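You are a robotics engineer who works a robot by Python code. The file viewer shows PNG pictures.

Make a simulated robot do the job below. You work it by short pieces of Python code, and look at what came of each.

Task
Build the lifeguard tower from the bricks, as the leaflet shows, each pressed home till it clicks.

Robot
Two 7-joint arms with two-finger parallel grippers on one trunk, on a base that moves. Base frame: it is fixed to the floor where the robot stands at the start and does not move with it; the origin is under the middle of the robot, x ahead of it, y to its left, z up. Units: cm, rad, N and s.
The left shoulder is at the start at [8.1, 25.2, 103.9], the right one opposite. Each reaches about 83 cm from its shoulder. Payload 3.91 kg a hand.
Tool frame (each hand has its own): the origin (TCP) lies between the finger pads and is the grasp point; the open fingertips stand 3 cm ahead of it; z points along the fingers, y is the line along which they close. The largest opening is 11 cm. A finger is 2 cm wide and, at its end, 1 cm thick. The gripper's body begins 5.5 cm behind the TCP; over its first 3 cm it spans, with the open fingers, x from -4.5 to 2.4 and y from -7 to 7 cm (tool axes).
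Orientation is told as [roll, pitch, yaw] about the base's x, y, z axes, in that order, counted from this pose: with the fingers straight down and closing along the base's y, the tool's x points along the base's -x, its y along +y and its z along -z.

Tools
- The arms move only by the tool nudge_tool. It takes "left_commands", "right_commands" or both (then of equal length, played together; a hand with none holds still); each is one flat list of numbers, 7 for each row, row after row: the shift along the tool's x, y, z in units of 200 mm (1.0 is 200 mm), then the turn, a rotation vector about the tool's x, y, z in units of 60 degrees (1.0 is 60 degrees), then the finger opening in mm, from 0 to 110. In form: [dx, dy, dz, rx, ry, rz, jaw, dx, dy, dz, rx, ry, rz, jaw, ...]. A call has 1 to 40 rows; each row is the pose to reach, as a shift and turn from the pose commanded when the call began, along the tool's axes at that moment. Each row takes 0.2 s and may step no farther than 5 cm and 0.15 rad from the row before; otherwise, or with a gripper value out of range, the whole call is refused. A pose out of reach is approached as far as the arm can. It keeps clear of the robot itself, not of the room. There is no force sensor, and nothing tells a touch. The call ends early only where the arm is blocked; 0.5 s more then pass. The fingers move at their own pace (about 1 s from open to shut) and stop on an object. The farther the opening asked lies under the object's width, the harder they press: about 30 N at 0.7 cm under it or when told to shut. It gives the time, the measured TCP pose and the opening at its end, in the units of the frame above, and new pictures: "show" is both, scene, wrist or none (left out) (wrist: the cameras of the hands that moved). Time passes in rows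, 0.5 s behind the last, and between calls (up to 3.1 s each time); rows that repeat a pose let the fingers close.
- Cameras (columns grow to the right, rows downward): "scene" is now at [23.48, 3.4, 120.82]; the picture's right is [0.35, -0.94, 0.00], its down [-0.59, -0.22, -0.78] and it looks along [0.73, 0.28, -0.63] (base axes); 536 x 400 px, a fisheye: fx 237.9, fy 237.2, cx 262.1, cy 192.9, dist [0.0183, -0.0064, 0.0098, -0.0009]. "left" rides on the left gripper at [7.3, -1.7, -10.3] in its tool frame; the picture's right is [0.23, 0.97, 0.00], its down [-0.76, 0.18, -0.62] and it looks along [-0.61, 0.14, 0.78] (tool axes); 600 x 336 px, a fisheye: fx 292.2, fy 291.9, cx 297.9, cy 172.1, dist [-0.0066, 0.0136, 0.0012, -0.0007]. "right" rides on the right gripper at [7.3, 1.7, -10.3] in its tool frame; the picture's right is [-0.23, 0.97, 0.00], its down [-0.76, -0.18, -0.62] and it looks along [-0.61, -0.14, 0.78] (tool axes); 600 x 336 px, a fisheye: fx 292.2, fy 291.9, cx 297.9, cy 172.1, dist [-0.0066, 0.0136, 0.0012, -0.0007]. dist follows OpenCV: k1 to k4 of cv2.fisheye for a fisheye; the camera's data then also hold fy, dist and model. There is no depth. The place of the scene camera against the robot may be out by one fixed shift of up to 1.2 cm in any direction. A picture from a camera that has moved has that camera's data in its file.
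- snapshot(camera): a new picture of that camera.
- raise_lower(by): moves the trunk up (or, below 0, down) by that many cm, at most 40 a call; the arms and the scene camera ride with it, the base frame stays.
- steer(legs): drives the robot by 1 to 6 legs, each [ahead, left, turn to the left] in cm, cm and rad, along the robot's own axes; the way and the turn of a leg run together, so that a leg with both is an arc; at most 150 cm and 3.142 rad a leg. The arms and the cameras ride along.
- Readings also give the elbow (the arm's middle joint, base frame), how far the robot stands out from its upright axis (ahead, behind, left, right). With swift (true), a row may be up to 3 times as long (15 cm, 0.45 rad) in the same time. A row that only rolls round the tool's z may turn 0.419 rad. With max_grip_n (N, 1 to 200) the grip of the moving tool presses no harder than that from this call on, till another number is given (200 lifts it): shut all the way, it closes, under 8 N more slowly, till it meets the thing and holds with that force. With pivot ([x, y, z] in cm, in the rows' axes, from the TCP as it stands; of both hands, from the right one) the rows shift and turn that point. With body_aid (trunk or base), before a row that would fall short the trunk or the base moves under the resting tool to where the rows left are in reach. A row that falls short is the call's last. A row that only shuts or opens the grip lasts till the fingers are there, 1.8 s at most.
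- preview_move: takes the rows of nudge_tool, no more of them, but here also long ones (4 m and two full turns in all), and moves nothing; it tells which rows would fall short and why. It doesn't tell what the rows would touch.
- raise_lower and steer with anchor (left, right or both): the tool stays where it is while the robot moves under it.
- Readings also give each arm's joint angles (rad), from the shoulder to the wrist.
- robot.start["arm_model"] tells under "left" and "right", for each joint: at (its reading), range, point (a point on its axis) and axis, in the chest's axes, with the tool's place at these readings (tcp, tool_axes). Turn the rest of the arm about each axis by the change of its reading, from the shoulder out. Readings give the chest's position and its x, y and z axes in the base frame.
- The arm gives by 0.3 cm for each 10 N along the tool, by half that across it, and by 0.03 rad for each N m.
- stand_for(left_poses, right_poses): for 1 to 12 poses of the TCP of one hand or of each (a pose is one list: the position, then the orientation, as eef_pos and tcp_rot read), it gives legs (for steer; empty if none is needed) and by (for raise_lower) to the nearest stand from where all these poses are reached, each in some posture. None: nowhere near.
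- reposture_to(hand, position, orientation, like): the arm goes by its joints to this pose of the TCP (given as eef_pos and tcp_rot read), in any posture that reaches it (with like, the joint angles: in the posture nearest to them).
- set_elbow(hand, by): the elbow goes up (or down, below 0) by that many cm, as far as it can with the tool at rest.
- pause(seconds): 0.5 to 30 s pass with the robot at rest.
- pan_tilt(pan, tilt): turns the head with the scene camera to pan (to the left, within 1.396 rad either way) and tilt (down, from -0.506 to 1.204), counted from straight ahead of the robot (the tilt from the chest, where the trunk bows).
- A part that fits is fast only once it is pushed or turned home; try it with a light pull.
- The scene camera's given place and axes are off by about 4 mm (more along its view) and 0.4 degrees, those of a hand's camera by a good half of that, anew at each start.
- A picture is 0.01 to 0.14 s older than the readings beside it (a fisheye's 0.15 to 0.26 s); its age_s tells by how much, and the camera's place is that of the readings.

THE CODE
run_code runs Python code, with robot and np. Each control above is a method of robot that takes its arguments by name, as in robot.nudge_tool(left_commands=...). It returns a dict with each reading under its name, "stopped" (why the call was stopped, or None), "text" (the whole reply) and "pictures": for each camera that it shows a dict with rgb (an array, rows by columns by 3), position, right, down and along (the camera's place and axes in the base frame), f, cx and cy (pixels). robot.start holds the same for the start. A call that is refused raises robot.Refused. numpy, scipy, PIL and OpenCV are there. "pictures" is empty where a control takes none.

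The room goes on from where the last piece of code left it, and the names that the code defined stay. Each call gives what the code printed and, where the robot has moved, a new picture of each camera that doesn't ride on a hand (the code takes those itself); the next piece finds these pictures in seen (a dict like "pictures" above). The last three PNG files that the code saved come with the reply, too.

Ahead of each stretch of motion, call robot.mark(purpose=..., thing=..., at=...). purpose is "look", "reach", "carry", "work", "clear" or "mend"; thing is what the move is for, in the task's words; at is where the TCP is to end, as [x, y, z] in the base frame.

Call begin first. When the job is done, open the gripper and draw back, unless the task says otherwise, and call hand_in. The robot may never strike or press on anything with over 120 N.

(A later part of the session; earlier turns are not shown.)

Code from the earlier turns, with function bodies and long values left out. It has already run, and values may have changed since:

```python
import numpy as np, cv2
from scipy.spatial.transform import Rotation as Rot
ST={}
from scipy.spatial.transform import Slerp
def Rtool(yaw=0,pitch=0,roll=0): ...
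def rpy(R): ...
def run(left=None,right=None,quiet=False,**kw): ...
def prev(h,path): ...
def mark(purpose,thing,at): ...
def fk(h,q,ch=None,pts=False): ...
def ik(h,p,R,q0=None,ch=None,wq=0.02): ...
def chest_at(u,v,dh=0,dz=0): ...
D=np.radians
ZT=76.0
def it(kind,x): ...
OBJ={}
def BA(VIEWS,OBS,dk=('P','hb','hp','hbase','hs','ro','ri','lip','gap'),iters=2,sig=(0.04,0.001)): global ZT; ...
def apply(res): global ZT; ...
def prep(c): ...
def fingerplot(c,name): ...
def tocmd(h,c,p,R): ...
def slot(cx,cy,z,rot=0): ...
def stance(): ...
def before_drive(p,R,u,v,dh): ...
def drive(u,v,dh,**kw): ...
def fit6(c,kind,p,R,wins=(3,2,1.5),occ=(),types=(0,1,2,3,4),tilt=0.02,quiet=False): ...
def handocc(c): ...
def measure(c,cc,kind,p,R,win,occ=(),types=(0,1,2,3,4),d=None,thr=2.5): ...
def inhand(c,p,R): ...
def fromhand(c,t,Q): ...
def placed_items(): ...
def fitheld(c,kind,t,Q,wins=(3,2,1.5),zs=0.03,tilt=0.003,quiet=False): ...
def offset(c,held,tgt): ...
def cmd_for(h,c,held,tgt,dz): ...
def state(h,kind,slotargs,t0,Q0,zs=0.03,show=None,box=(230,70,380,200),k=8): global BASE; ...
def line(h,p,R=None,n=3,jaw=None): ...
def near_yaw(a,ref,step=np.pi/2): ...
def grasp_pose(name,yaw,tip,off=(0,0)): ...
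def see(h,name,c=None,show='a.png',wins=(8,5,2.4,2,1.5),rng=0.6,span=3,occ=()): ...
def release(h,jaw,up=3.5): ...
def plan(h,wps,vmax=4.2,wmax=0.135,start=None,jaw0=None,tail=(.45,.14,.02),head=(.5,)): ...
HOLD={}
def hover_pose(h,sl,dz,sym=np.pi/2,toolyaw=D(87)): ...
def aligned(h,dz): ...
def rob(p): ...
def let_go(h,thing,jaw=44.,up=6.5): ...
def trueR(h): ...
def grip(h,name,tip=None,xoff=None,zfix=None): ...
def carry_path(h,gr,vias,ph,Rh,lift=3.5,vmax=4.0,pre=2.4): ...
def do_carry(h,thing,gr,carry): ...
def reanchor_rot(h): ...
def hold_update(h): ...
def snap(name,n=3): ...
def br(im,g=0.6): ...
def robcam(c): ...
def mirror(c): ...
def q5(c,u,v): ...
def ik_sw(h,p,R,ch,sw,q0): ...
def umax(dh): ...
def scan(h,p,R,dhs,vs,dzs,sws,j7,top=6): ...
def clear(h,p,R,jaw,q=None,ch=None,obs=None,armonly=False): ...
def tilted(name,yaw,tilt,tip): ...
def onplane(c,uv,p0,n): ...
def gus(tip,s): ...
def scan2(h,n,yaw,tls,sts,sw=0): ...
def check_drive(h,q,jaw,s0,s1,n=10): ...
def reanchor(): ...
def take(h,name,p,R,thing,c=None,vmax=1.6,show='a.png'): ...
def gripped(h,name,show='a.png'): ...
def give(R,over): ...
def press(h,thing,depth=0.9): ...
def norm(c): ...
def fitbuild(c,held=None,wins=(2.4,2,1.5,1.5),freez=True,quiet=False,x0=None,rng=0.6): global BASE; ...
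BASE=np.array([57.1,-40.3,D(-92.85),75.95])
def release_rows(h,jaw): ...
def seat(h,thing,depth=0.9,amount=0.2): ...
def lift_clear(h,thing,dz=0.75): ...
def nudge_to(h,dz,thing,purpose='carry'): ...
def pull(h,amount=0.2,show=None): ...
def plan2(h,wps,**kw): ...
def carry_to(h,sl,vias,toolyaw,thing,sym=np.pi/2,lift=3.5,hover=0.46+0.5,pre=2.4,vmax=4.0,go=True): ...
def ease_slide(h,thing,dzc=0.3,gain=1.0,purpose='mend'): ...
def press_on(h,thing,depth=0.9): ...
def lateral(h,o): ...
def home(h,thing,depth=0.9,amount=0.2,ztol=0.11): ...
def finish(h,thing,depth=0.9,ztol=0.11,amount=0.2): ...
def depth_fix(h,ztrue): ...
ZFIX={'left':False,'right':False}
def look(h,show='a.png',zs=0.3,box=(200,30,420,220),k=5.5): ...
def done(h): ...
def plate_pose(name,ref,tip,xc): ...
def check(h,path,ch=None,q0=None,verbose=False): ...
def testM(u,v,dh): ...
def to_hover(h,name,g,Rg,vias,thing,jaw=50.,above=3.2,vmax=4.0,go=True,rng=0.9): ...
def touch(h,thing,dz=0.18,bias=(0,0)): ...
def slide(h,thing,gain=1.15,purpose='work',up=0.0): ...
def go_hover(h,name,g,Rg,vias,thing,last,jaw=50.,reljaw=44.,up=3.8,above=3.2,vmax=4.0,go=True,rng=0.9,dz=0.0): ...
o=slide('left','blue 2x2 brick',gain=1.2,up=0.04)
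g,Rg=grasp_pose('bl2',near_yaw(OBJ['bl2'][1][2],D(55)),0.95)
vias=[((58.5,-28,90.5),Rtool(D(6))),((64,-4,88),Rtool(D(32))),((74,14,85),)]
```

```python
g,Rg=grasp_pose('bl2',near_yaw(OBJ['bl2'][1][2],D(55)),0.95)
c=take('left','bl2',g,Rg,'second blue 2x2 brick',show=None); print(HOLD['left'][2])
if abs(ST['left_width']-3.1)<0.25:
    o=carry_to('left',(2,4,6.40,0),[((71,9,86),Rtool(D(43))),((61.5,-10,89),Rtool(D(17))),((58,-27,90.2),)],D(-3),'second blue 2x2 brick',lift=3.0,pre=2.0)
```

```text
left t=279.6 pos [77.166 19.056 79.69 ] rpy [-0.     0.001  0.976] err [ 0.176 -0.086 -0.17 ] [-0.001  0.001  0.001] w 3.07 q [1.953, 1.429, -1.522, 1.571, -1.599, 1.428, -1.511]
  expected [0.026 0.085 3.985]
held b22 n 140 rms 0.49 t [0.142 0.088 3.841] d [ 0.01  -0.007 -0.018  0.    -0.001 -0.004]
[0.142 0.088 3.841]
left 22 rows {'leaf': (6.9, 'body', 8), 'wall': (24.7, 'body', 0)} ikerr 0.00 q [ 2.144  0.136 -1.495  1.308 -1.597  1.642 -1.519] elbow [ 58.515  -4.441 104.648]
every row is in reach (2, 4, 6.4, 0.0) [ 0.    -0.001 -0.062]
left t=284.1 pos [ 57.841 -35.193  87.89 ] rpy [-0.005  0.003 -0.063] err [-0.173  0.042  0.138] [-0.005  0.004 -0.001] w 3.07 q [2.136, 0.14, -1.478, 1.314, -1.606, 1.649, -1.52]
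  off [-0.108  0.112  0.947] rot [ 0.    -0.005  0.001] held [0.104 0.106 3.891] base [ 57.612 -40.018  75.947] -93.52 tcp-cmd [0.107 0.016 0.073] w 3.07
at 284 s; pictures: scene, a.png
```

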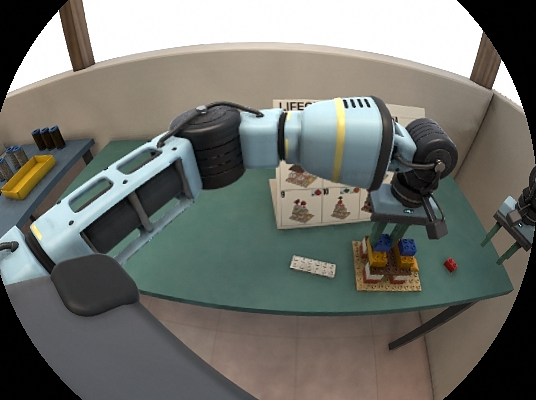

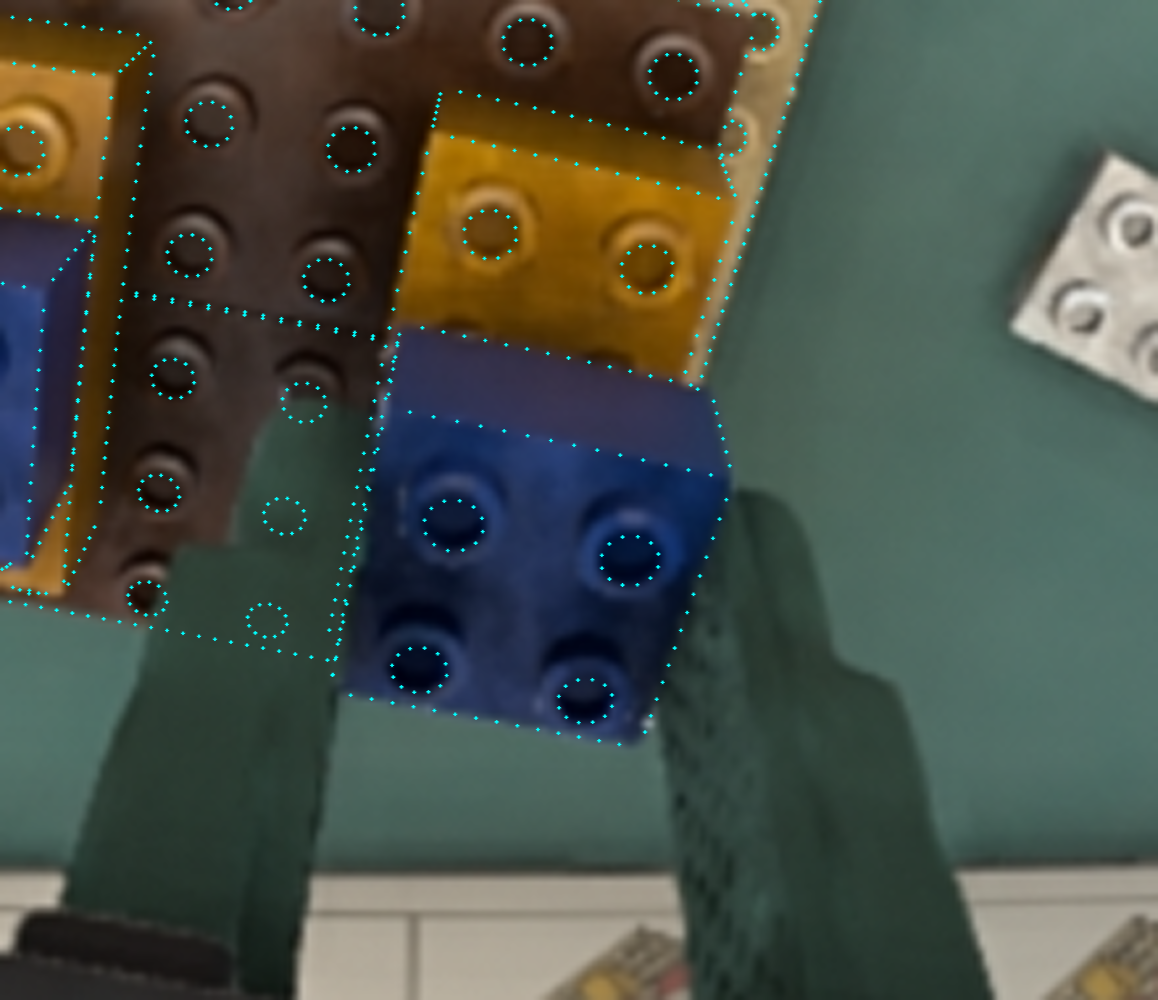

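```python
o=touch('left','second blue 2x2 brick',dz=0.22,bias=(0.01,0.02)); print(lateral('left',o))
```

```text
off [ 0.008 -0.033  0.407] rot [ 0.002 -0.005  0.006] held [0.178 0.063 3.755] base [ 57.578 -40.115  76.009] -93.75 tcp-cmd [ 0.093 -0.071  0.186] w 3.07
0.05839571312534374
at 285 s; pictures: scene, a.png
```

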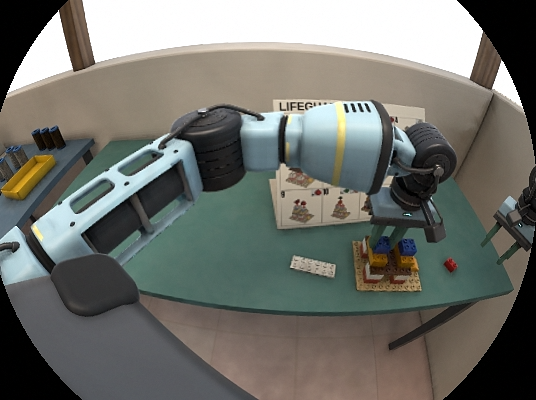

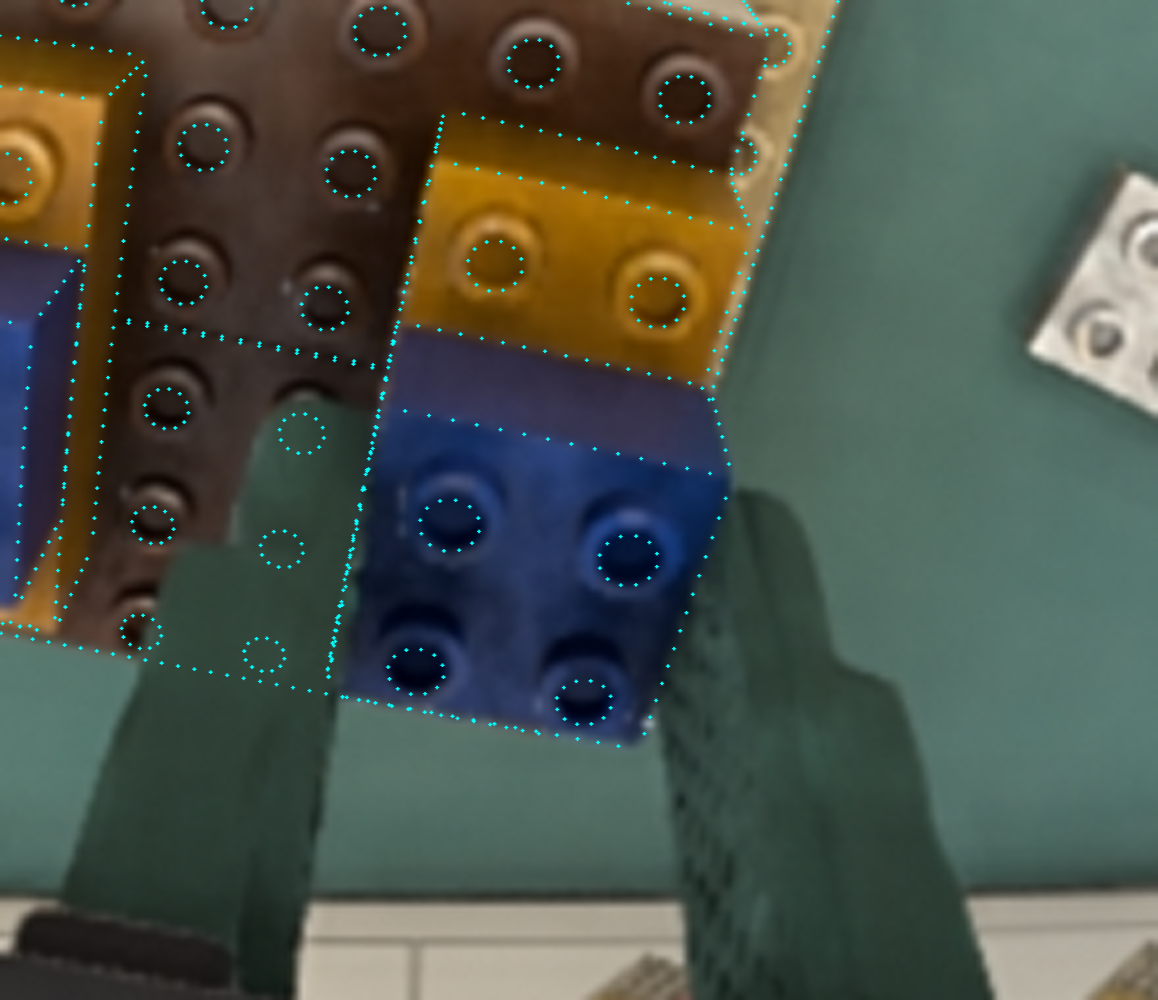

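```python
n,k,t,Q=HOLD['left']; HOLD['left']=(n,k,np.array([0.142,0.088,3.841]),Q); ZFIX['left']=True
o=look('left',show=None)
if lateral('left',o)<0.05: ok=home('left','second blue 2x2 brick',depth=0.95,amount=0.22)
```

```text
off [-0.019  0.012  0.321] rot [ 0.002 -0.005  0.005] held [0.134 0.091 3.841] base [ 57.578 -40.116  76.01 ] -93.74 tcp-cmd [ 0.093 -0.071  0.186] w 3.07
left t=286.5 pos [ 57.895 -35.378  86.79 ] rpy [-0.003 -0.002 -0.067] err [-0.036 -0.061  0.947] [-0.003 -0.001 -0.004] w 3.07 q [2.121, 0.133, -1.491, 1.304, -1.62, 1.635, -1.525]
  off [ 0.002  0.008 -0.022] rot [ 0.004 -0.002  0.004] held [0.14  0.076 3.841] base [ 57.56  -40.059  75.962] -93.60 tcp-cmd [ 0.055 -0.029  0.978] w 3.07
left t=287.4 pos [ 58.046 -35.301  86.93 ] rpy [ 0.003 -0.003 -0.064] err [ 0.116  0.016 -0.095] [ 0.003 -0.002 -0.001] w 3.07 q [2.126, 0.134, -1.489, 1.304, -1.616, 1.641, -1.524]
  off [ 0.005  0.017 -0.024] rot [-0.     0.001  0.004] held [0.139 0.079 3.841] base [ 57.58  -40.054  75.972] -93.71 tcp-cmd [ 0.106 -0.043 -0.197] w 3.07
SEATED ('bl2', 'b22', 2, 4, 6.4, 0.0)
at 287 s; pictures: scene, a.png, d.png
```

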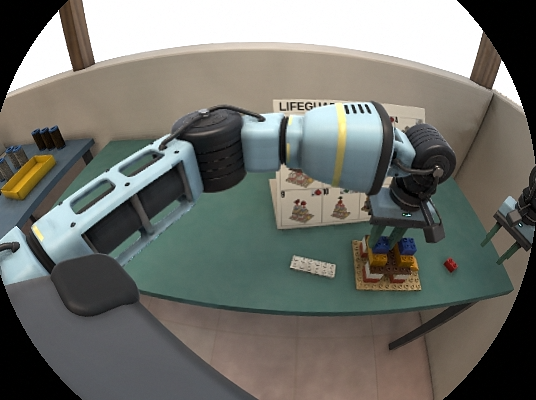

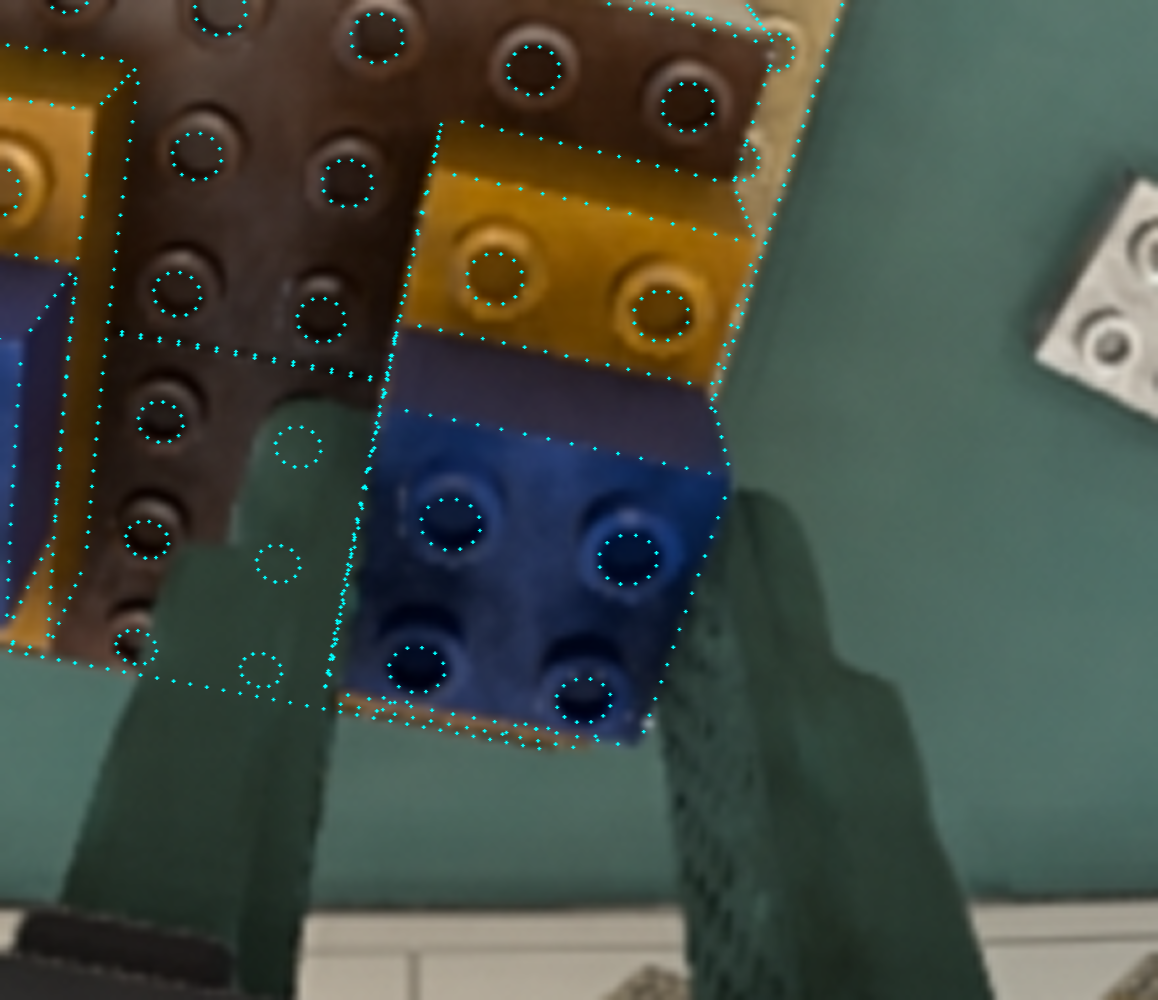

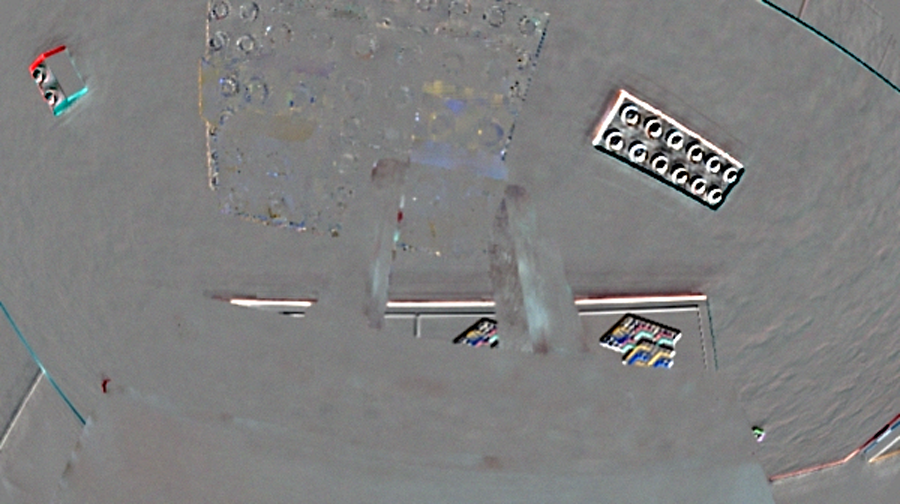

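```python
g,Rg=plate_pose('wp',D(-12),0.08,0.0); print(g,np.degrees(rpy(Rg)))
vias=[((57.7,-27,91.2),Rtool(D(-8))),((57.3,-22.9,87),)]
c=go_hover('left','wp',g,Rg,vias,'white 2x6 plate','second blue 2x2 brick',jaw=110.,reljaw=44.,dz=0.0,vmax=3.2)
```

```text
[ 57.291 -22.701  78.941] [  0.      0.    -12.499]
left 12 rows {'leaf': (8.0, 'fing', 9), 'wall': (40.6, 'elbow', 6)} ikerr 0.00 q [ 2.024  0.521 -1.517  1.822 -1.68   1.589 -1.548] elbow [ 61.71    7.848 100.921]
every row is in reach
left t=290.6 pos [ 57.341 -22.719  82.16 ] rpy [ 0.001 -0.001 -0.219] err [ 0.05  -0.018  0.019] [ 0.001 -0.001 -0.001] w 10.94 q [2.016, 0.517, -1.518, 1.815, -1.684, 1.585, -1.553]
p26 u 57.218 v -22.672 yaw 77.69 z 75.861 n 318 med 0.23
  in tool axes [0.207 0.039 6.169] yaw err -0.34
at 291 s; pictures: scene, b.png
```

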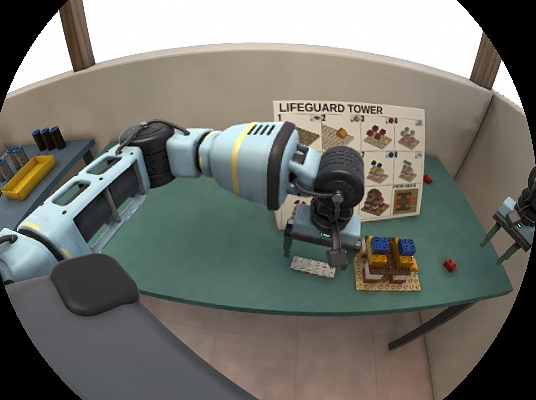

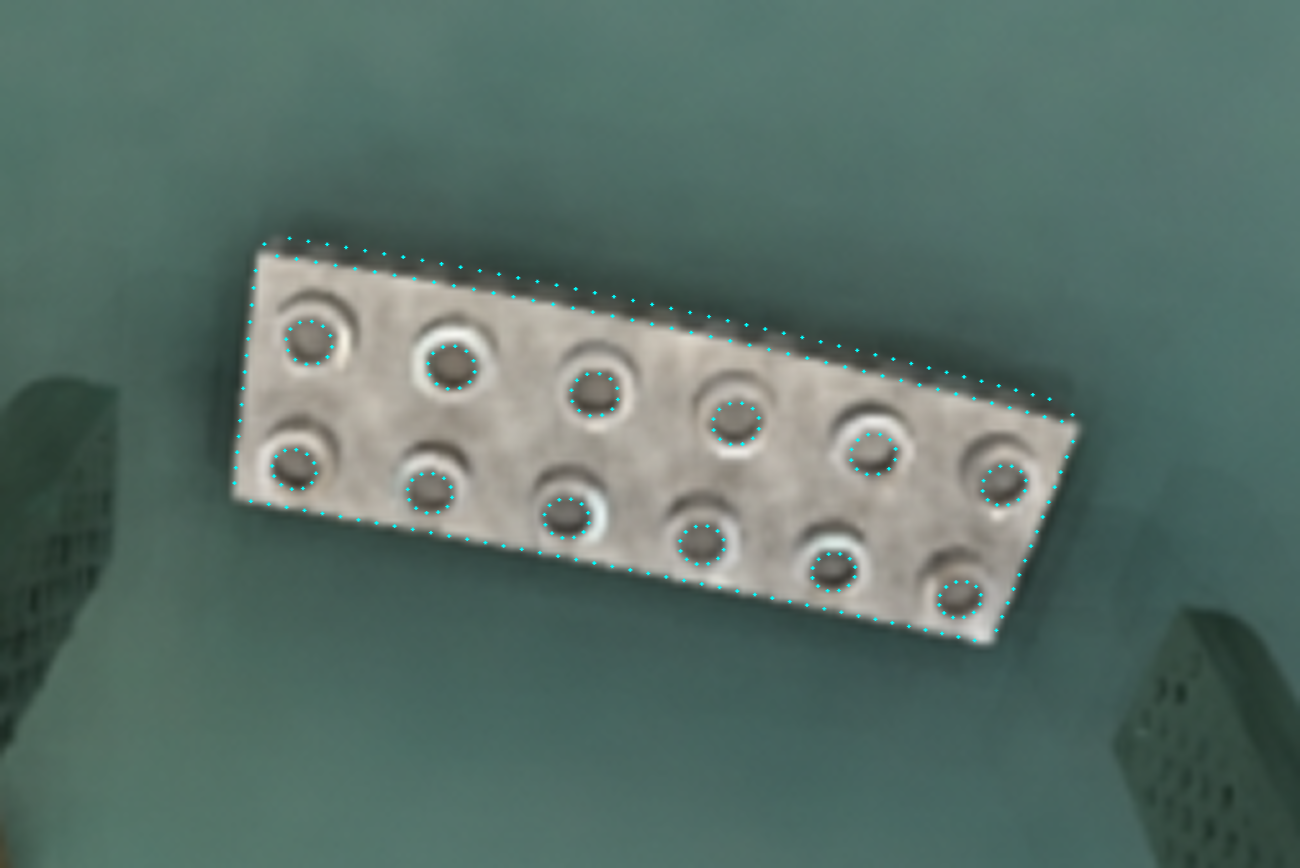

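```python
g,Rg=plate_pose('wp',D(-12),0.08,0.0)
c=take('left','wp',g,Rg,'white 2x6 plate',show='b.png'); print(HOLD['left'][2])
if abs(ST['left_width']-9.5)<0.25:
    o=carry_to('left',(4,4,8.32,0),[((57.4,-24.2,88),Rtool(D(-9))),((57.5,-30,90.6),)],D(-3),'white 2x6 plate',sym=np.pi,lift=5.0,pre=1.6,vmax=3.4)
```

```text
left t=292.5 pos [ 57.116 -22.586  78.92 ] rpy [-0.001 -0.001 -0.211] err [ 0.029  0.121 -0.132] [-0.001 -0.001  0.001] w 9.48 q [1.983, 0.517, -1.566, 1.812, -1.728, 1.531, -1.541]
  expected [-0.029  0.085  3.302]
held p26 n 333 rms 0.44 t [-0.006  0.09   3.166] d [ 0.     0.    -0.001  0.    -0.001  0.003]
[-0.006  0.09   3.166]
left 13 rows {'leaf': (8.1, 'fing', 0), 'wall': (40.6, 'elbow', 1)} ikerr 0.00 q [ 2.164  0.019 -1.488  1.139 -1.593  1.652 -1.572] elbow [ 56.601  -7.79  105.558]
every row is in reach (4, 4, 8.32, 3.141592653589793) [ 0.    -0.001 -0.065]
left t=295.3 pos [ 57.601 -38.422  89.05 ] rpy [-0.005 -0.004 -0.064] err [-0.066  0.124  0.053] [-0.005 -0.002  0.   ] w 9.48 q [2.155, 0.026, -1.471, 1.15, -1.607, 1.66, -1.569]
  off [0.009 0.009 0.947] rot [-0.005  0.002 -0.003] held [0.006 0.091 3.148] base [ 57.638 -40.062  75.955] -93.83 tcp-cmd [0.056 0.008 0.013] w 9.48
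at 295 s; pictures: scene, b.png, a.png
```

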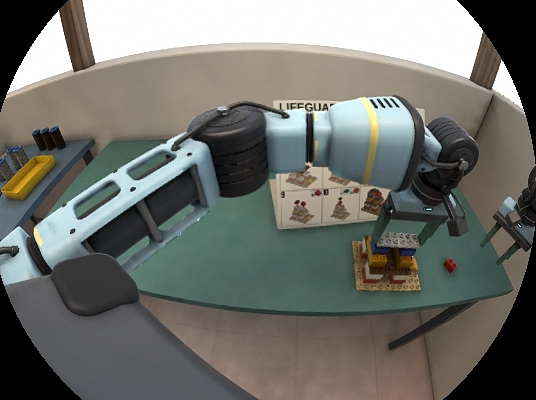

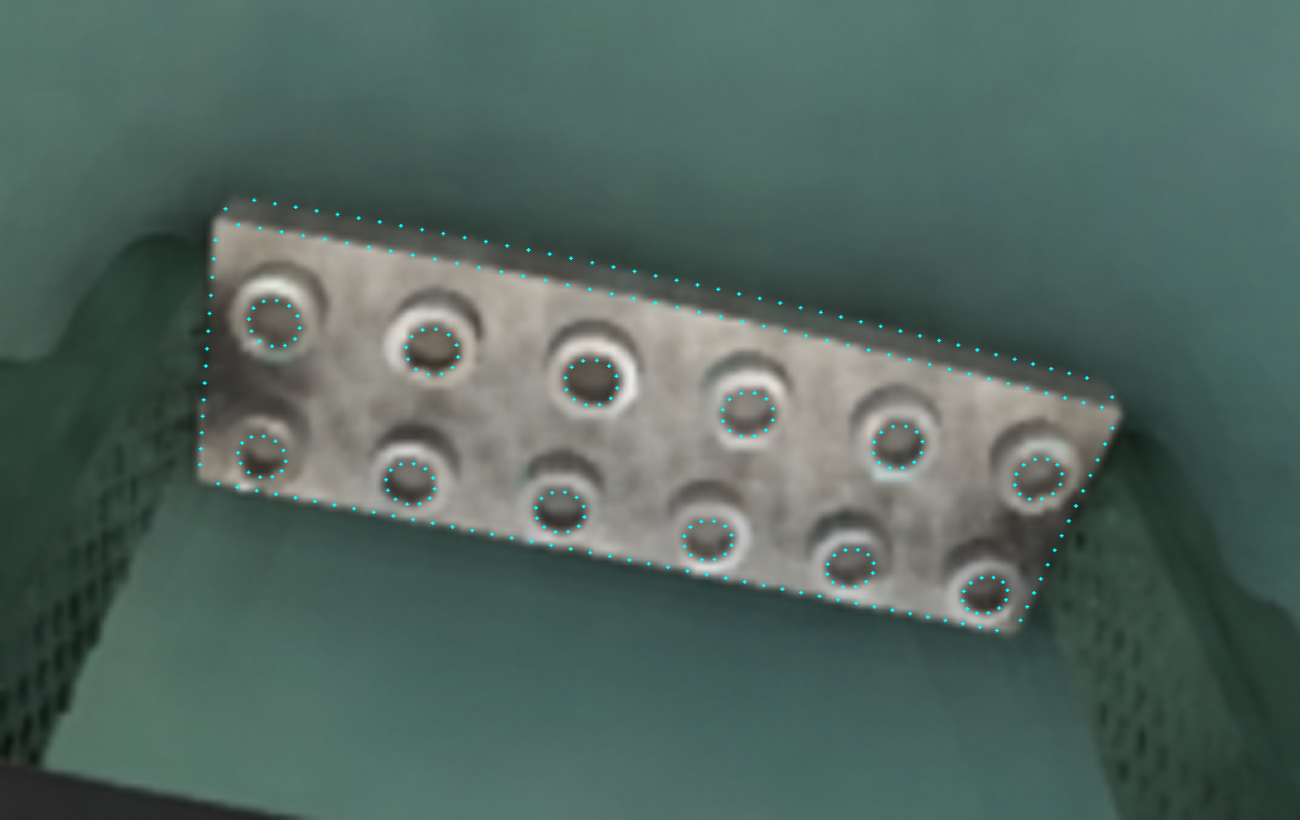

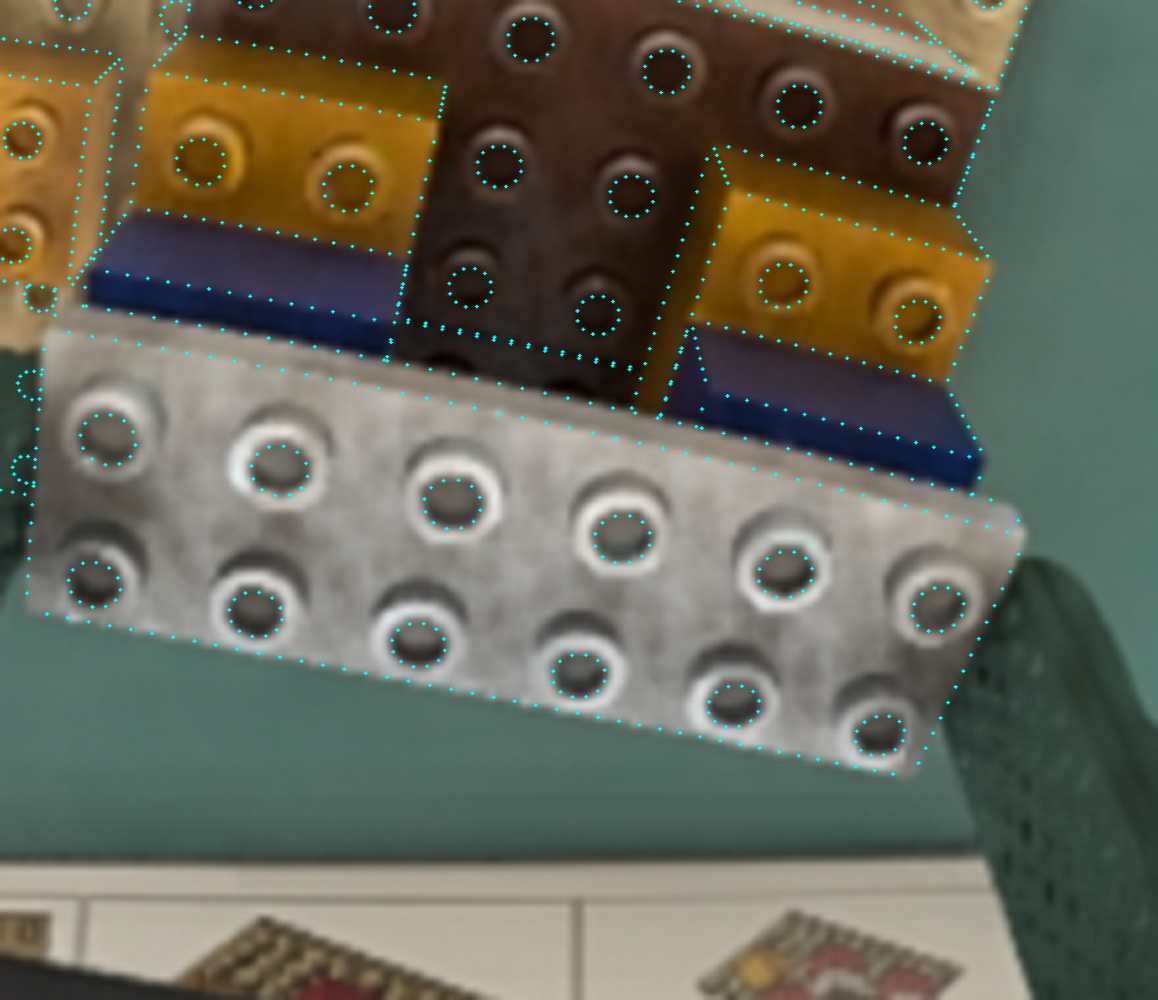

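```python
o=touch('left','white 2x6 plate',dz=0.22,bias=(-0.01,0)); print(lateral('left',o))
```

```text
off [ 0.025 -0.027  0.335] rot [-0.003  0.002 -0.   ] held [0.001 0.091 3.154] base [ 57.568 -40.153  75.96 ] -93.77 tcp-cmd [-0.002 -0.058  0.14 ] w 9.48
0.024667994708940086
at 297 s; pictures: scene, a.png
```

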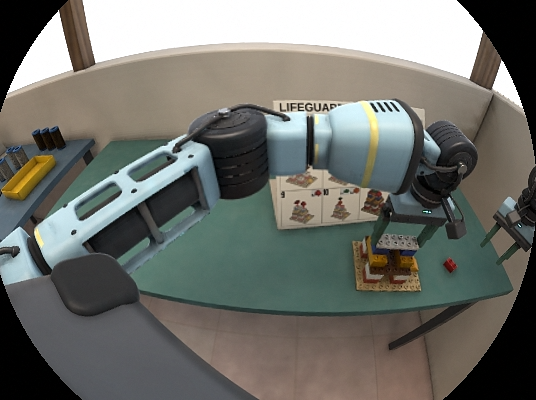

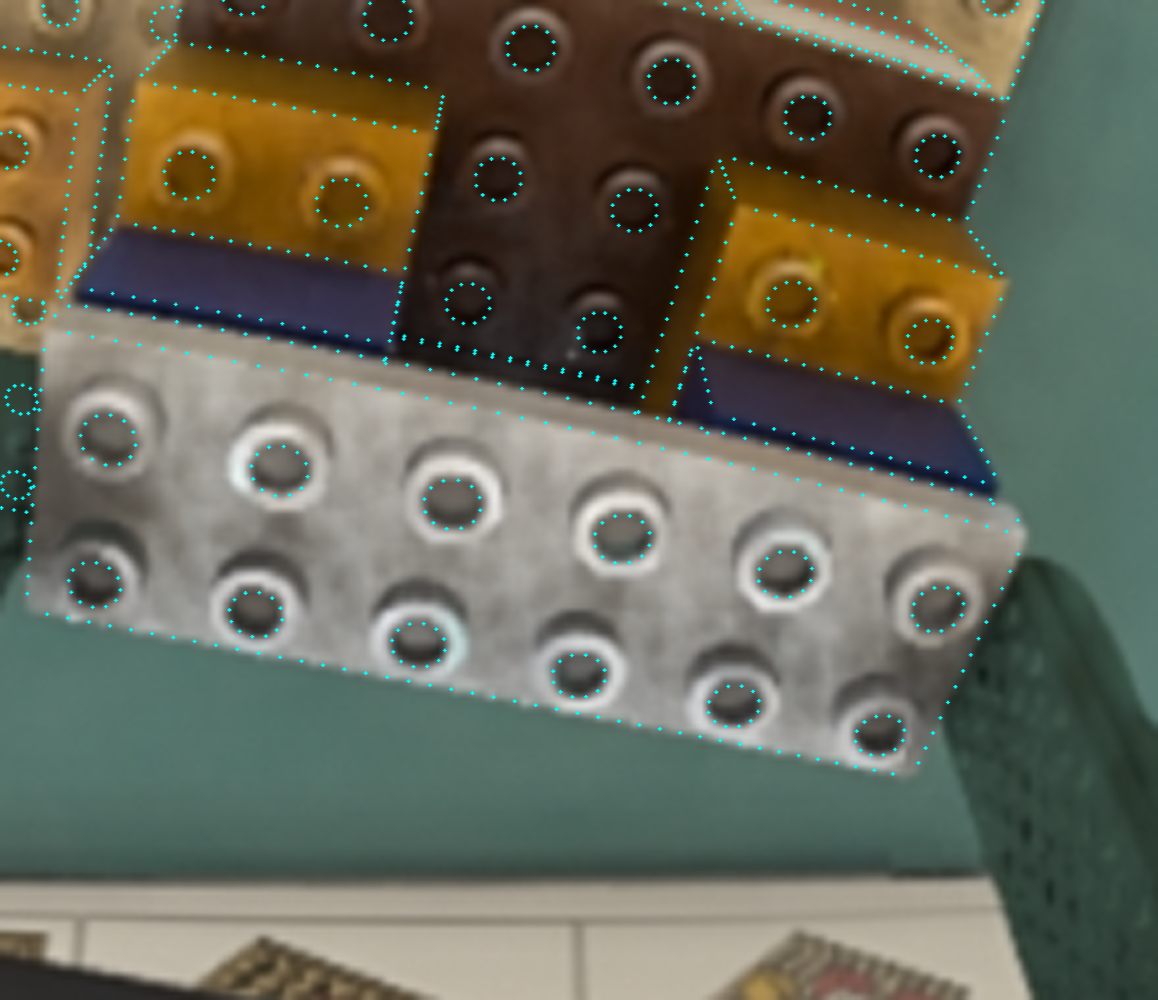

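```python
ok=home('left','white 2x6 plate',depth=1.5,amount=0.24)
```

```text
left t=298.1 pos [ 57.639 -38.717  88.11 ] rpy [-0.007 -0.006 -0.063] err [-0.053 -0.16   1.572] [-0.007 -0.004 -0.001] w 9.48 q [2.14, 0.019, -1.48, 1.14, -1.621, 1.642, -1.574]
  off [ 0.017 -0.017 -0.032] rot [-0.007  0.006  0.   ] held [0.005 0.091 3.147] base [ 57.701 -40.122  75.927] -93.81 tcp-cmd [ 0.112 -0.021  1.464] w 9.48
left t=299.1 pos [ 57.637 -38.667  88.22 ] rpy [-0.002  0.    -0.065] err [-0.053 -0.11  -0.07 ] [-0.002  0.002 -0.003] w 9.48 q [2.143, 0.021, -1.478, 1.143, -1.614, 1.651, -1.573]
  off [-0.008 -0.03  -0.012] rot [-0.003  0.001  0.002] held [0.002 0.09  3.15 ] base [ 57.59  -40.051  76.049] -93.90 tcp-cmd [ 0.027  0.006 -0.142] w 9.48
SEATED ('wp', 'p26', 4, 4, 8.32, 3.141592653589793)
at 299 s; pictures: scene, a.png, d.png
```

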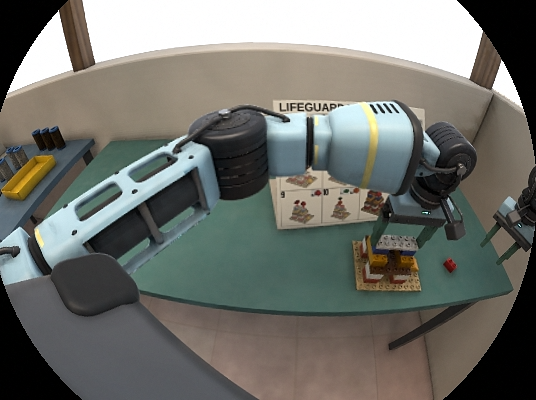

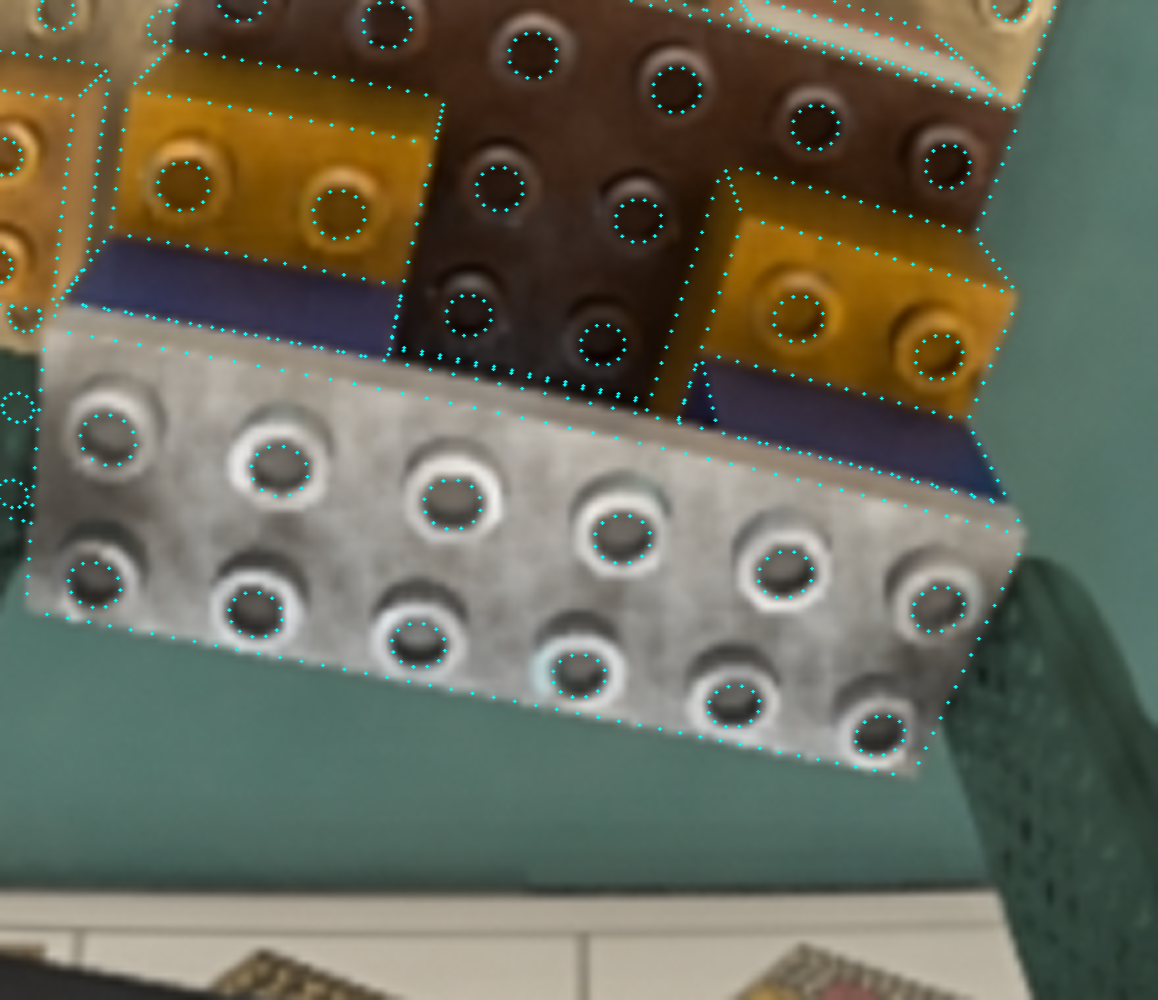

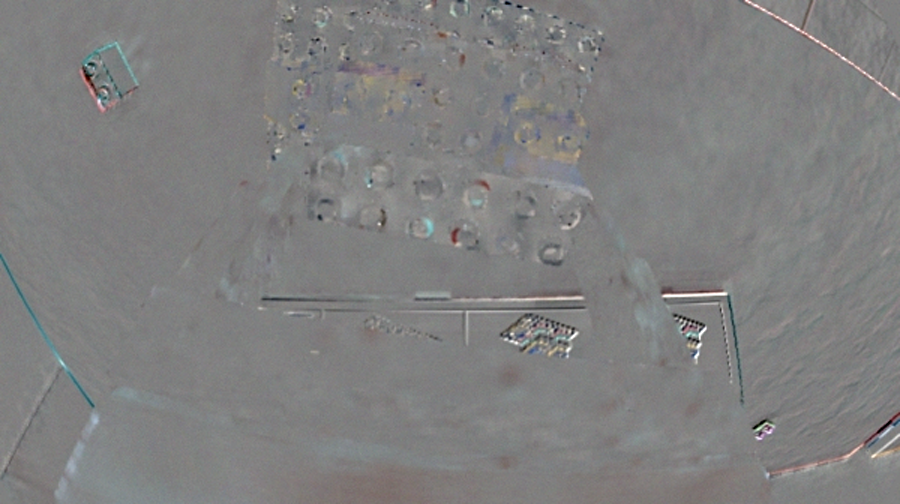

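```python
print([ (d,round(umax(D(d)),1)) for d in(-20,-10,-5,0,5,10,20)])
print(robot.start['arm_model']['right']['range'])
```

```text
[(-20, np.float64(34.1)), (-10, np.float64(36.7)), (-5, np.float64(38.0)), (0, np.float64(39.4)), (5, np.float64(38.0)), (10, np.float64(36.7)), (20, np.float64(34.1))]
[[-1.15192, 2.96706], [-0.40143, 2.56563], [-2.56563, 2.56563], [0.03491, 2.51327], [-2.86234, 2.86234], [-2.00713, 2.00713], [-3.00197, 3.00197]]
at 299 s; pictures: none, as the robot has not moved
```

```python
def sweep(h,wps,ch,q,jaw=50,n=4):
    worst={}; qs=[]; emax=0; p0,R0=fk(h,q,ch)
    first=True
    for p,R in wps:
        p=np.array(p,float); sl=Slerp([0,1],Rot.from_matrix([R0,R]))
        for t in np.linspace(1/n,1,n):
            pp=p0+(p-p0)*t; RR=sl(t).as_matrix(); q,e=ik(h,pp,RR,q,ch)
            if first and t<1: continue
            emax=max(emax,e); qs.append(q)
            for k,v in clear(h,pp,RR,jaw,q,ch).items():
                if k not in worst or v[0]<worst[k][0]: worst[k]=v+(tuple(pp.round(0)),)
        first=False; p0,R0=p,R
    qs=np.array(qs); return round(emax,2),worst,qs.min(0).round(2),qs.max(0).round(2)
Lw=[((98.67,2.7,79.8),Rtool(D(69))),((96,4,88),Rtool(D(69))),((80,3,93),Rtool(D(75))),((67,-8,95),Rtool(D(87))),((61,-24,95),Rtool(D(87))),((57.5,-38.5,93),Rtool(D(87))),((57.5,-38.5,88.5),Rtool(D(87)))]
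Rw_=[((91.5,-67.4,79.8),Rtool(D(-60))),((90,-68,88),Rtool(D(-60))),((72,-66,93),Rtool(D(-15))),((63,-50,95),Rtool(D(45))),((57.7,-35.3,93),Rtool(D(87))),((57.7,-35.3,88.5),Rtool(D(87)))]
for st in [(32,-33,0),(31,-31,0),(30,-33,-8),(30,-28,-10),(32,-36,0),(29,-24,-15)]:
    ch=chest_at(st[0],st[1],D(st[2])); print(st)
    print(' L',*sweep('left',Lw,ch,np.array([2.0,1.1,-1.5,1.0,-1.6,1.5,-1.0])))
    print(' R',*sweep('right',Rw_,ch,np.array([2.05,0.9,-1.58,1.2,-1.6,1.5,-1.5])))
```

```text
(32, -33, 0)
 L 0.0 {'leaf': (3.9, 'cam', (np.float64(77.0), np.float64(0.0), np.float64(94.0))), 'wall': (3.2, 'body', (np.float64(99.0), np.float64(3.0), np.float64(80.0)))} [ 2.05 -0.03 -1.59  0.93 -1.63  1.43 -1.63] [ 2.45  1.17 -1.38  2.45 -1.2   1.77  0.55]
 R 0.0 {'leaf': (2.9, 'cam', (np.float64(90.0), np.float64(-68.0), np.float64(86.0))), 'wall': (2.7, 'elbow', (np.float64(72.0), np.float64(-66.0), np.float64(93.0)))} [ 2.06  0.21 -1.58  1.41 -1.62  1.48 -2.49] [ 2.34  1.27 -1.33  2.48 -1.2   1.75 -1.51]
(31, -31, 0)
 L 0.0 {'leaf': (3.9, 'cam', (np.float64(77.0), np.float64(0.0), np.float64(94.0))), 'wall': (3.2, 'body', (np.float64(99.0), np.float64(3.0), np.float64(80.0)))} [ 2.05 -0.07 -1.58  0.88 -1.64  1.44 -1.62] [ 2.43  1.1  -1.39  2.4  -1.22  1.77  0.51]
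 R 0.0 {'leaf': (2.9, 'cam', (np.float64(90.0), np.float64(-68.0), np.float64(86.0))), 'wall': (4.4, 'elbow', (np.float64(72.0), np.float64(-66.0), np.float64(93.0)))} [ 2.06  0.29 -1.57  1.34 -1.61  1.48 -2.54] [ 2.34  1.3  -1.34  2.48 -1.2   1.76 -1.58]
(30, -33, -8)
 L 0.0 {'leaf': (3.5, 'elbow', (np.float64(58.0), np.float64(-38.0), np.float64(88.0))), 'wall': (3.2, 'body', (np.float64(99.0), np.float64(3.0), np.float64(80.0)))} [ 2.04  0.12 -1.59  1.03 -1.63  1.46 -1.6 ] [ 2.42  1.37 -1.36  2.51 -1.18  1.79  0.61]
 R 0.0 {'leaf': (2.9, 'cam', (np.float64(90.0), np.float64(-68.0), np.float64(86.0))), 'wall': (3.9, 'elbow', (np.float64(72.0), np.float64(-66.0), np.float64(93.0)))} [ 2.07  0.11 -1.58  1.08 -1.61  1.49 -2.68] [ 2.31  0.99 -1.35  2.3  -1.28  1.73 -1.63]
(30, -28, -10)
 L 0.0 {'leaf': (3.4, 'elbow', (np.float64(58.0), np.float64(-38.0), np.float64(88.0))), 'wall': (3.2, 'body', (np.float64(99.0), np.float64(3.0), np.float64(80.0)))} [ 2.03  0.02 -1.59  1.14 -1.63  1.46 -1.47] [ 2.42  1.31 -1.36  2.48 -1.19  1.78  0.61]
 R 0.0 {'leaf': (2.9, 'cam', (np.float64(90.0), np.float64(-68.0), np.float64(86.0))), 'wall': (7.5, 'elbow', (np.float64(72.0), np.float64(-66.0), np.float64(93.0)))} [ 2.07  0.25 -1.57  0.95 -1.61  1.49 -2.77] [ 2.31  1.04 -1.36  2.34 -1.28  1.74 -1.78]
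(32, -36, 0)
 L 0.0 {'leaf': (3.9, 'cam', (np.float64(77.0), np.float64(0.0), np.float64(94.0))), 'wall': (3.2, 'body', (np.float64(99.0), np.float64(3.0), np.float64(80.0)))} [ 2.05  0.06 -1.59  0.88 -1.63  1.43 -1.7 ] [ 2.45  1.24 -1.38  2.49 -1.18  1.78  0.56]
 R 0.0 {'leaf': (2.9, 'cam', (np.float64(90.0), np.float64(-68.0), np.float64(86.0))), 'wall': (0.8, 'elbow', (np.float64(72.0), np.float64(-66.0), np.float64(93.0)))} [ 2.06  0.11 -1.58  1.44 -1.63  1.49 -2.48] [ 2.33  1.19 -1.33  2.45 -1.21  1.74 -1.43]
(29, -24, -15)
 L 0.0 {'leaf': (2.8, 'elbow', (np.float64(58.0), np.float64(-38.0), np.float64(88.0))), 'wall': (3.2, 'body', (np.float64(99.0), np.float64(3.0), np.float64(80.0)))} [ 2.03  0.01 -1.59  1.22 -1.63  1.48 -1.38] [ 2.41  1.35 -1.36  2.48 -1.2   1.78  0.62]
 R 0.0 {'leaf': (2.9, 'cam', (np.float64(90.0), np.float64(-68.0), np.float64(86.0))), 'wall': (10.2, 'body', (np.float64(92.0), np.float64(-67.0), np.float64(80.0)))} [ 2.08  0.21 -1.57  0.42 -1.59  1.49 -2.94] [ 2.3   0.93 -1.37  2.3  -1.31  1.74 -2.03]
at 299 s; pictures: none, as the robot has not moved
```

```python
Lw=[((98.67,2.7,79.8),Rtool(D(69))),((96,5,88),Rtool(D(69))),((79,5,94),Rtool(D(72))),((67,-9,96),Rtool(D(87))),((61,-24,95.5),Rtool(D(87))),((57.5,-38.5,93),Rtool(D(87))),((57.5,-38.5,88.3),Rtool(D(87)))]
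Rw_=[((91.5,-67.4,79.8),Rtool(D(-60))),((91.5,-67.4,83),Rtool(D(-60))),((87,-70,88),Rtool(D(-55))),((73,-67,93),Rtool(D(-15))),((63,-50,95),Rtool(D(45))),((57.7,-35.3,93),Rtool(D(87))),((57.7,-35.3,88.3),Rtool(D(87)))]
for st in [(28.5,-29,-5),(28,-28,-3),(28,-27,-6),(29,-28,-4)]:
    ch=chest_at(st[0],st[1],D(st[2])); print(st)
    print(' L',*sweep('left',Lw,ch,np.array([2.0,1.1,-1.5,1.0,-1.6,1.5,-1.0])))
    print(' R',*sweep('right',Rw_,ch,np.array([2.05,0.9,-1.58,1.2,-1.6,1.5,-1.5])))
```

```text
(28.5, -29, -5)
 L 0.0 {'leaf': (5.1, 'body', (np.float64(70.0), np.float64(-6.0), np.float64(96.0))), 'wall': (3.2, 'body', (np.float64(99.0), np.float64(3.0), np.float64(80.0)))} [ 2.05 -0.01 -1.6   0.86 -1.63  1.46 -1.61] [ 2.42  1.2  -1.39  2.36 -1.21  1.79  0.49]
 R 0.0 {'leaf': (3.2, 'cam', (np.float64(90.0), np.float64(-68.0), np.float64(84.0))), 'wall': (6.9, 'elbow', (np.float64(73.0), np.float64(-67.0), np.float64(93.0)))} [ 2.07  0.31 -1.57  1.02 -1.6   1.49 -2.73] [ 2.32  1.13 -1.37  2.35 -1.27  1.75 -1.77]
(28, -28, -3)
 L 0.0 {'leaf': (5.1, 'body', (np.float64(70.0), np.float64(-6.0), np.float64(96.0))), 'wall': (3.2, 'body', (np.float64(99.0), np.float64(3.0), np.float64(80.0)))} [ 2.06 -0.07 -1.59  0.74 -1.63  1.47 -1.65] [ 2.41  1.11 -1.4   2.3  -1.23  1.79  0.44]
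 R 0.0 {'leaf': (3.2, 'cam', (np.float64(90.0), np.float64(-68.0), np.float64(84.0))), 'wall': (7.7, 'elbow', (np.float64(73.0), np.float64(-67.0), np.float64(93.0)))} [ 2.07  0.38 -1.57  1.02 -1.6   1.49 -2.73] [ 2.33  1.19 -1.37  2.38 -1.26  1.76 -1.79]
(28, -27, -6)
 L 0.0 {'leaf': (5.1, 'body', (np.float64(70.0), np.float64(-6.0), np.float64(96.0))), 'wall': (3.2, 'body', (np.float64(99.0), np.float64(3.0), np.float64(80.0)))} [ 2.05 -0.04 -1.6   0.87 -1.63  1.47 -1.57] [ 2.42  1.18 -1.39  2.33 -1.23  1.79  0.48]
 R 0.0 {'leaf': (3.2, 'cam', (np.float64(90.0), np.float64(-68.0), np.float64(84.0))), 'wall': (8.7, 'elbow', (np.float64(73.0), np.float64(-67.0), np.float64(93.0)))} [ 2.07  0.37 -1.57  0.9  -1.6   1.49 -2.79] [ 2.32  1.12 -1.38  2.35 -1.28  1.75 -1.86]
(29, -28, -4)
 L 0.0 {'leaf': (5.1, 'body', (np.float64(70.0), np.float64(-6.0), np.float64(96.0))), 'wall': (3.2, 'body', (np.float64(99.0), np.float64(3.0), np.float64(80.0)))} [ 2.05 -0.06 -1.6   0.88 -1.63  1.46 -1.58] [ 2.42  1.17 -1.39  2.35 -1.22  1.79  0.49]
 R 0.0 {'leaf': (3.2, 'cam', (np.float64(90.0), np.float64(-68.0), np.float64(84.0))), 'wall': (7.4, 'elbow', (np.float64(73.0), np.float64(-67.0), np.float64(93.0)))} [ 2.07  0.36 -1.57  1.07 -1.6   1.49 -2.71] [ 2.33  1.19 -1.37  2.4  -1.26  1.76 -1.77]
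at 299 s; pictures: none, as the robot has not moved
```

```python
G=(28.5,-28.5,D(-4.5))
h='left'
pw,Rw=before_drive((83,9,89),Rtool(D(69)),*G); print(pw,np.degrees(rpy(Rw)))
rel=release_rows(h,110.); p,R,_=rel[-1]; BASE[3]=ZT+0.05
path=plan(h,[(p+[0,0,3.8],R,110.),((60,-23,92.5),Rtool(D(10)),90.),((65,-6,91),Rtool(D(30)),60.),(pw,Rw,50.)],vmax=4.0,start=(p,R),jaw0=110.,tail=(.45,.1))
q=check(h,path); t=prev(h,rel+path); print(t); check_drive('left',q,50,stance(),G)
if 'every row' in t:
    mark('clear','white 2x6 plate',pw); run(left=rel+path)
    g,Rg=grasp_pose('rs1',OBJ['rs1'][1][2],0.7,off=(-0.1,0)); print(g,np.degrees(rpy(Rg)))
    c=to_hover('right','rs1',g,Rg,[],'red slope',jaw=50.,rng=1.0,vmax=3.0)
```

```text
[74.682  3.643 89.   ] [ 0.   0.  44.2]
left 15 rows {'leaf': (6.1, 'fing', 9), 'wall': (27.2, 'body', 14)} ikerr 0.00 q [ 2.094  1.17  -1.404  1.704 -1.577  1.689 -1.324] elbow [ 56.808  28.547 104.386]
every row is in reach
drive left {'leaf': (8.4, 'cam', np.float64(0.4)), 'wall': (18.8, 'body', np.float64(1.0)), 'table': (np.float64(14.2), 'chest', np.float64(1.0))} end [83.   9.2 87.8]
left t=303.2 pos [74.624  3.868 88.93 ] rpy [0.005 0.002 0.77 ] err [-0.059  0.225 -0.07 ] [ 0.002  0.005 -0.002] w 5.0 q [2.061, 1.169, -1.37, 1.705, -1.583, 1.7, -1.326]
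[ 56.861 -59.533  79.561] [  0.      0.    -62.881]
right 7 rows {'leaf': (14.0, 'fing', 5), 'wall': (25.7, 'wrist', 0)} ikerr 0.00 q [ 2.096  0.415 -1.571  0.983 -1.599  1.527 -1.99 ] elbow [ 26.062 -58.189 103.188]
every row is in reach
right t=304.6 pos [ 56.814 -59.463  82.74 ] rpy [-0.001  0.    -1.094] err [-0.047  0.07  -0.021] [-0.     0.001  0.003] w 4.96 q [2.093, 0.417, -1.567, 0.988, -1.604, 1.529, -1.991]
slope u 56.900 v -59.616 yaw -63.33 z 75.861 n 115 med 0.25
  in tool axes [-0.14  -0.127  6.837] yaw err 0.54
at 305 s; pictures: scene, b.png
```

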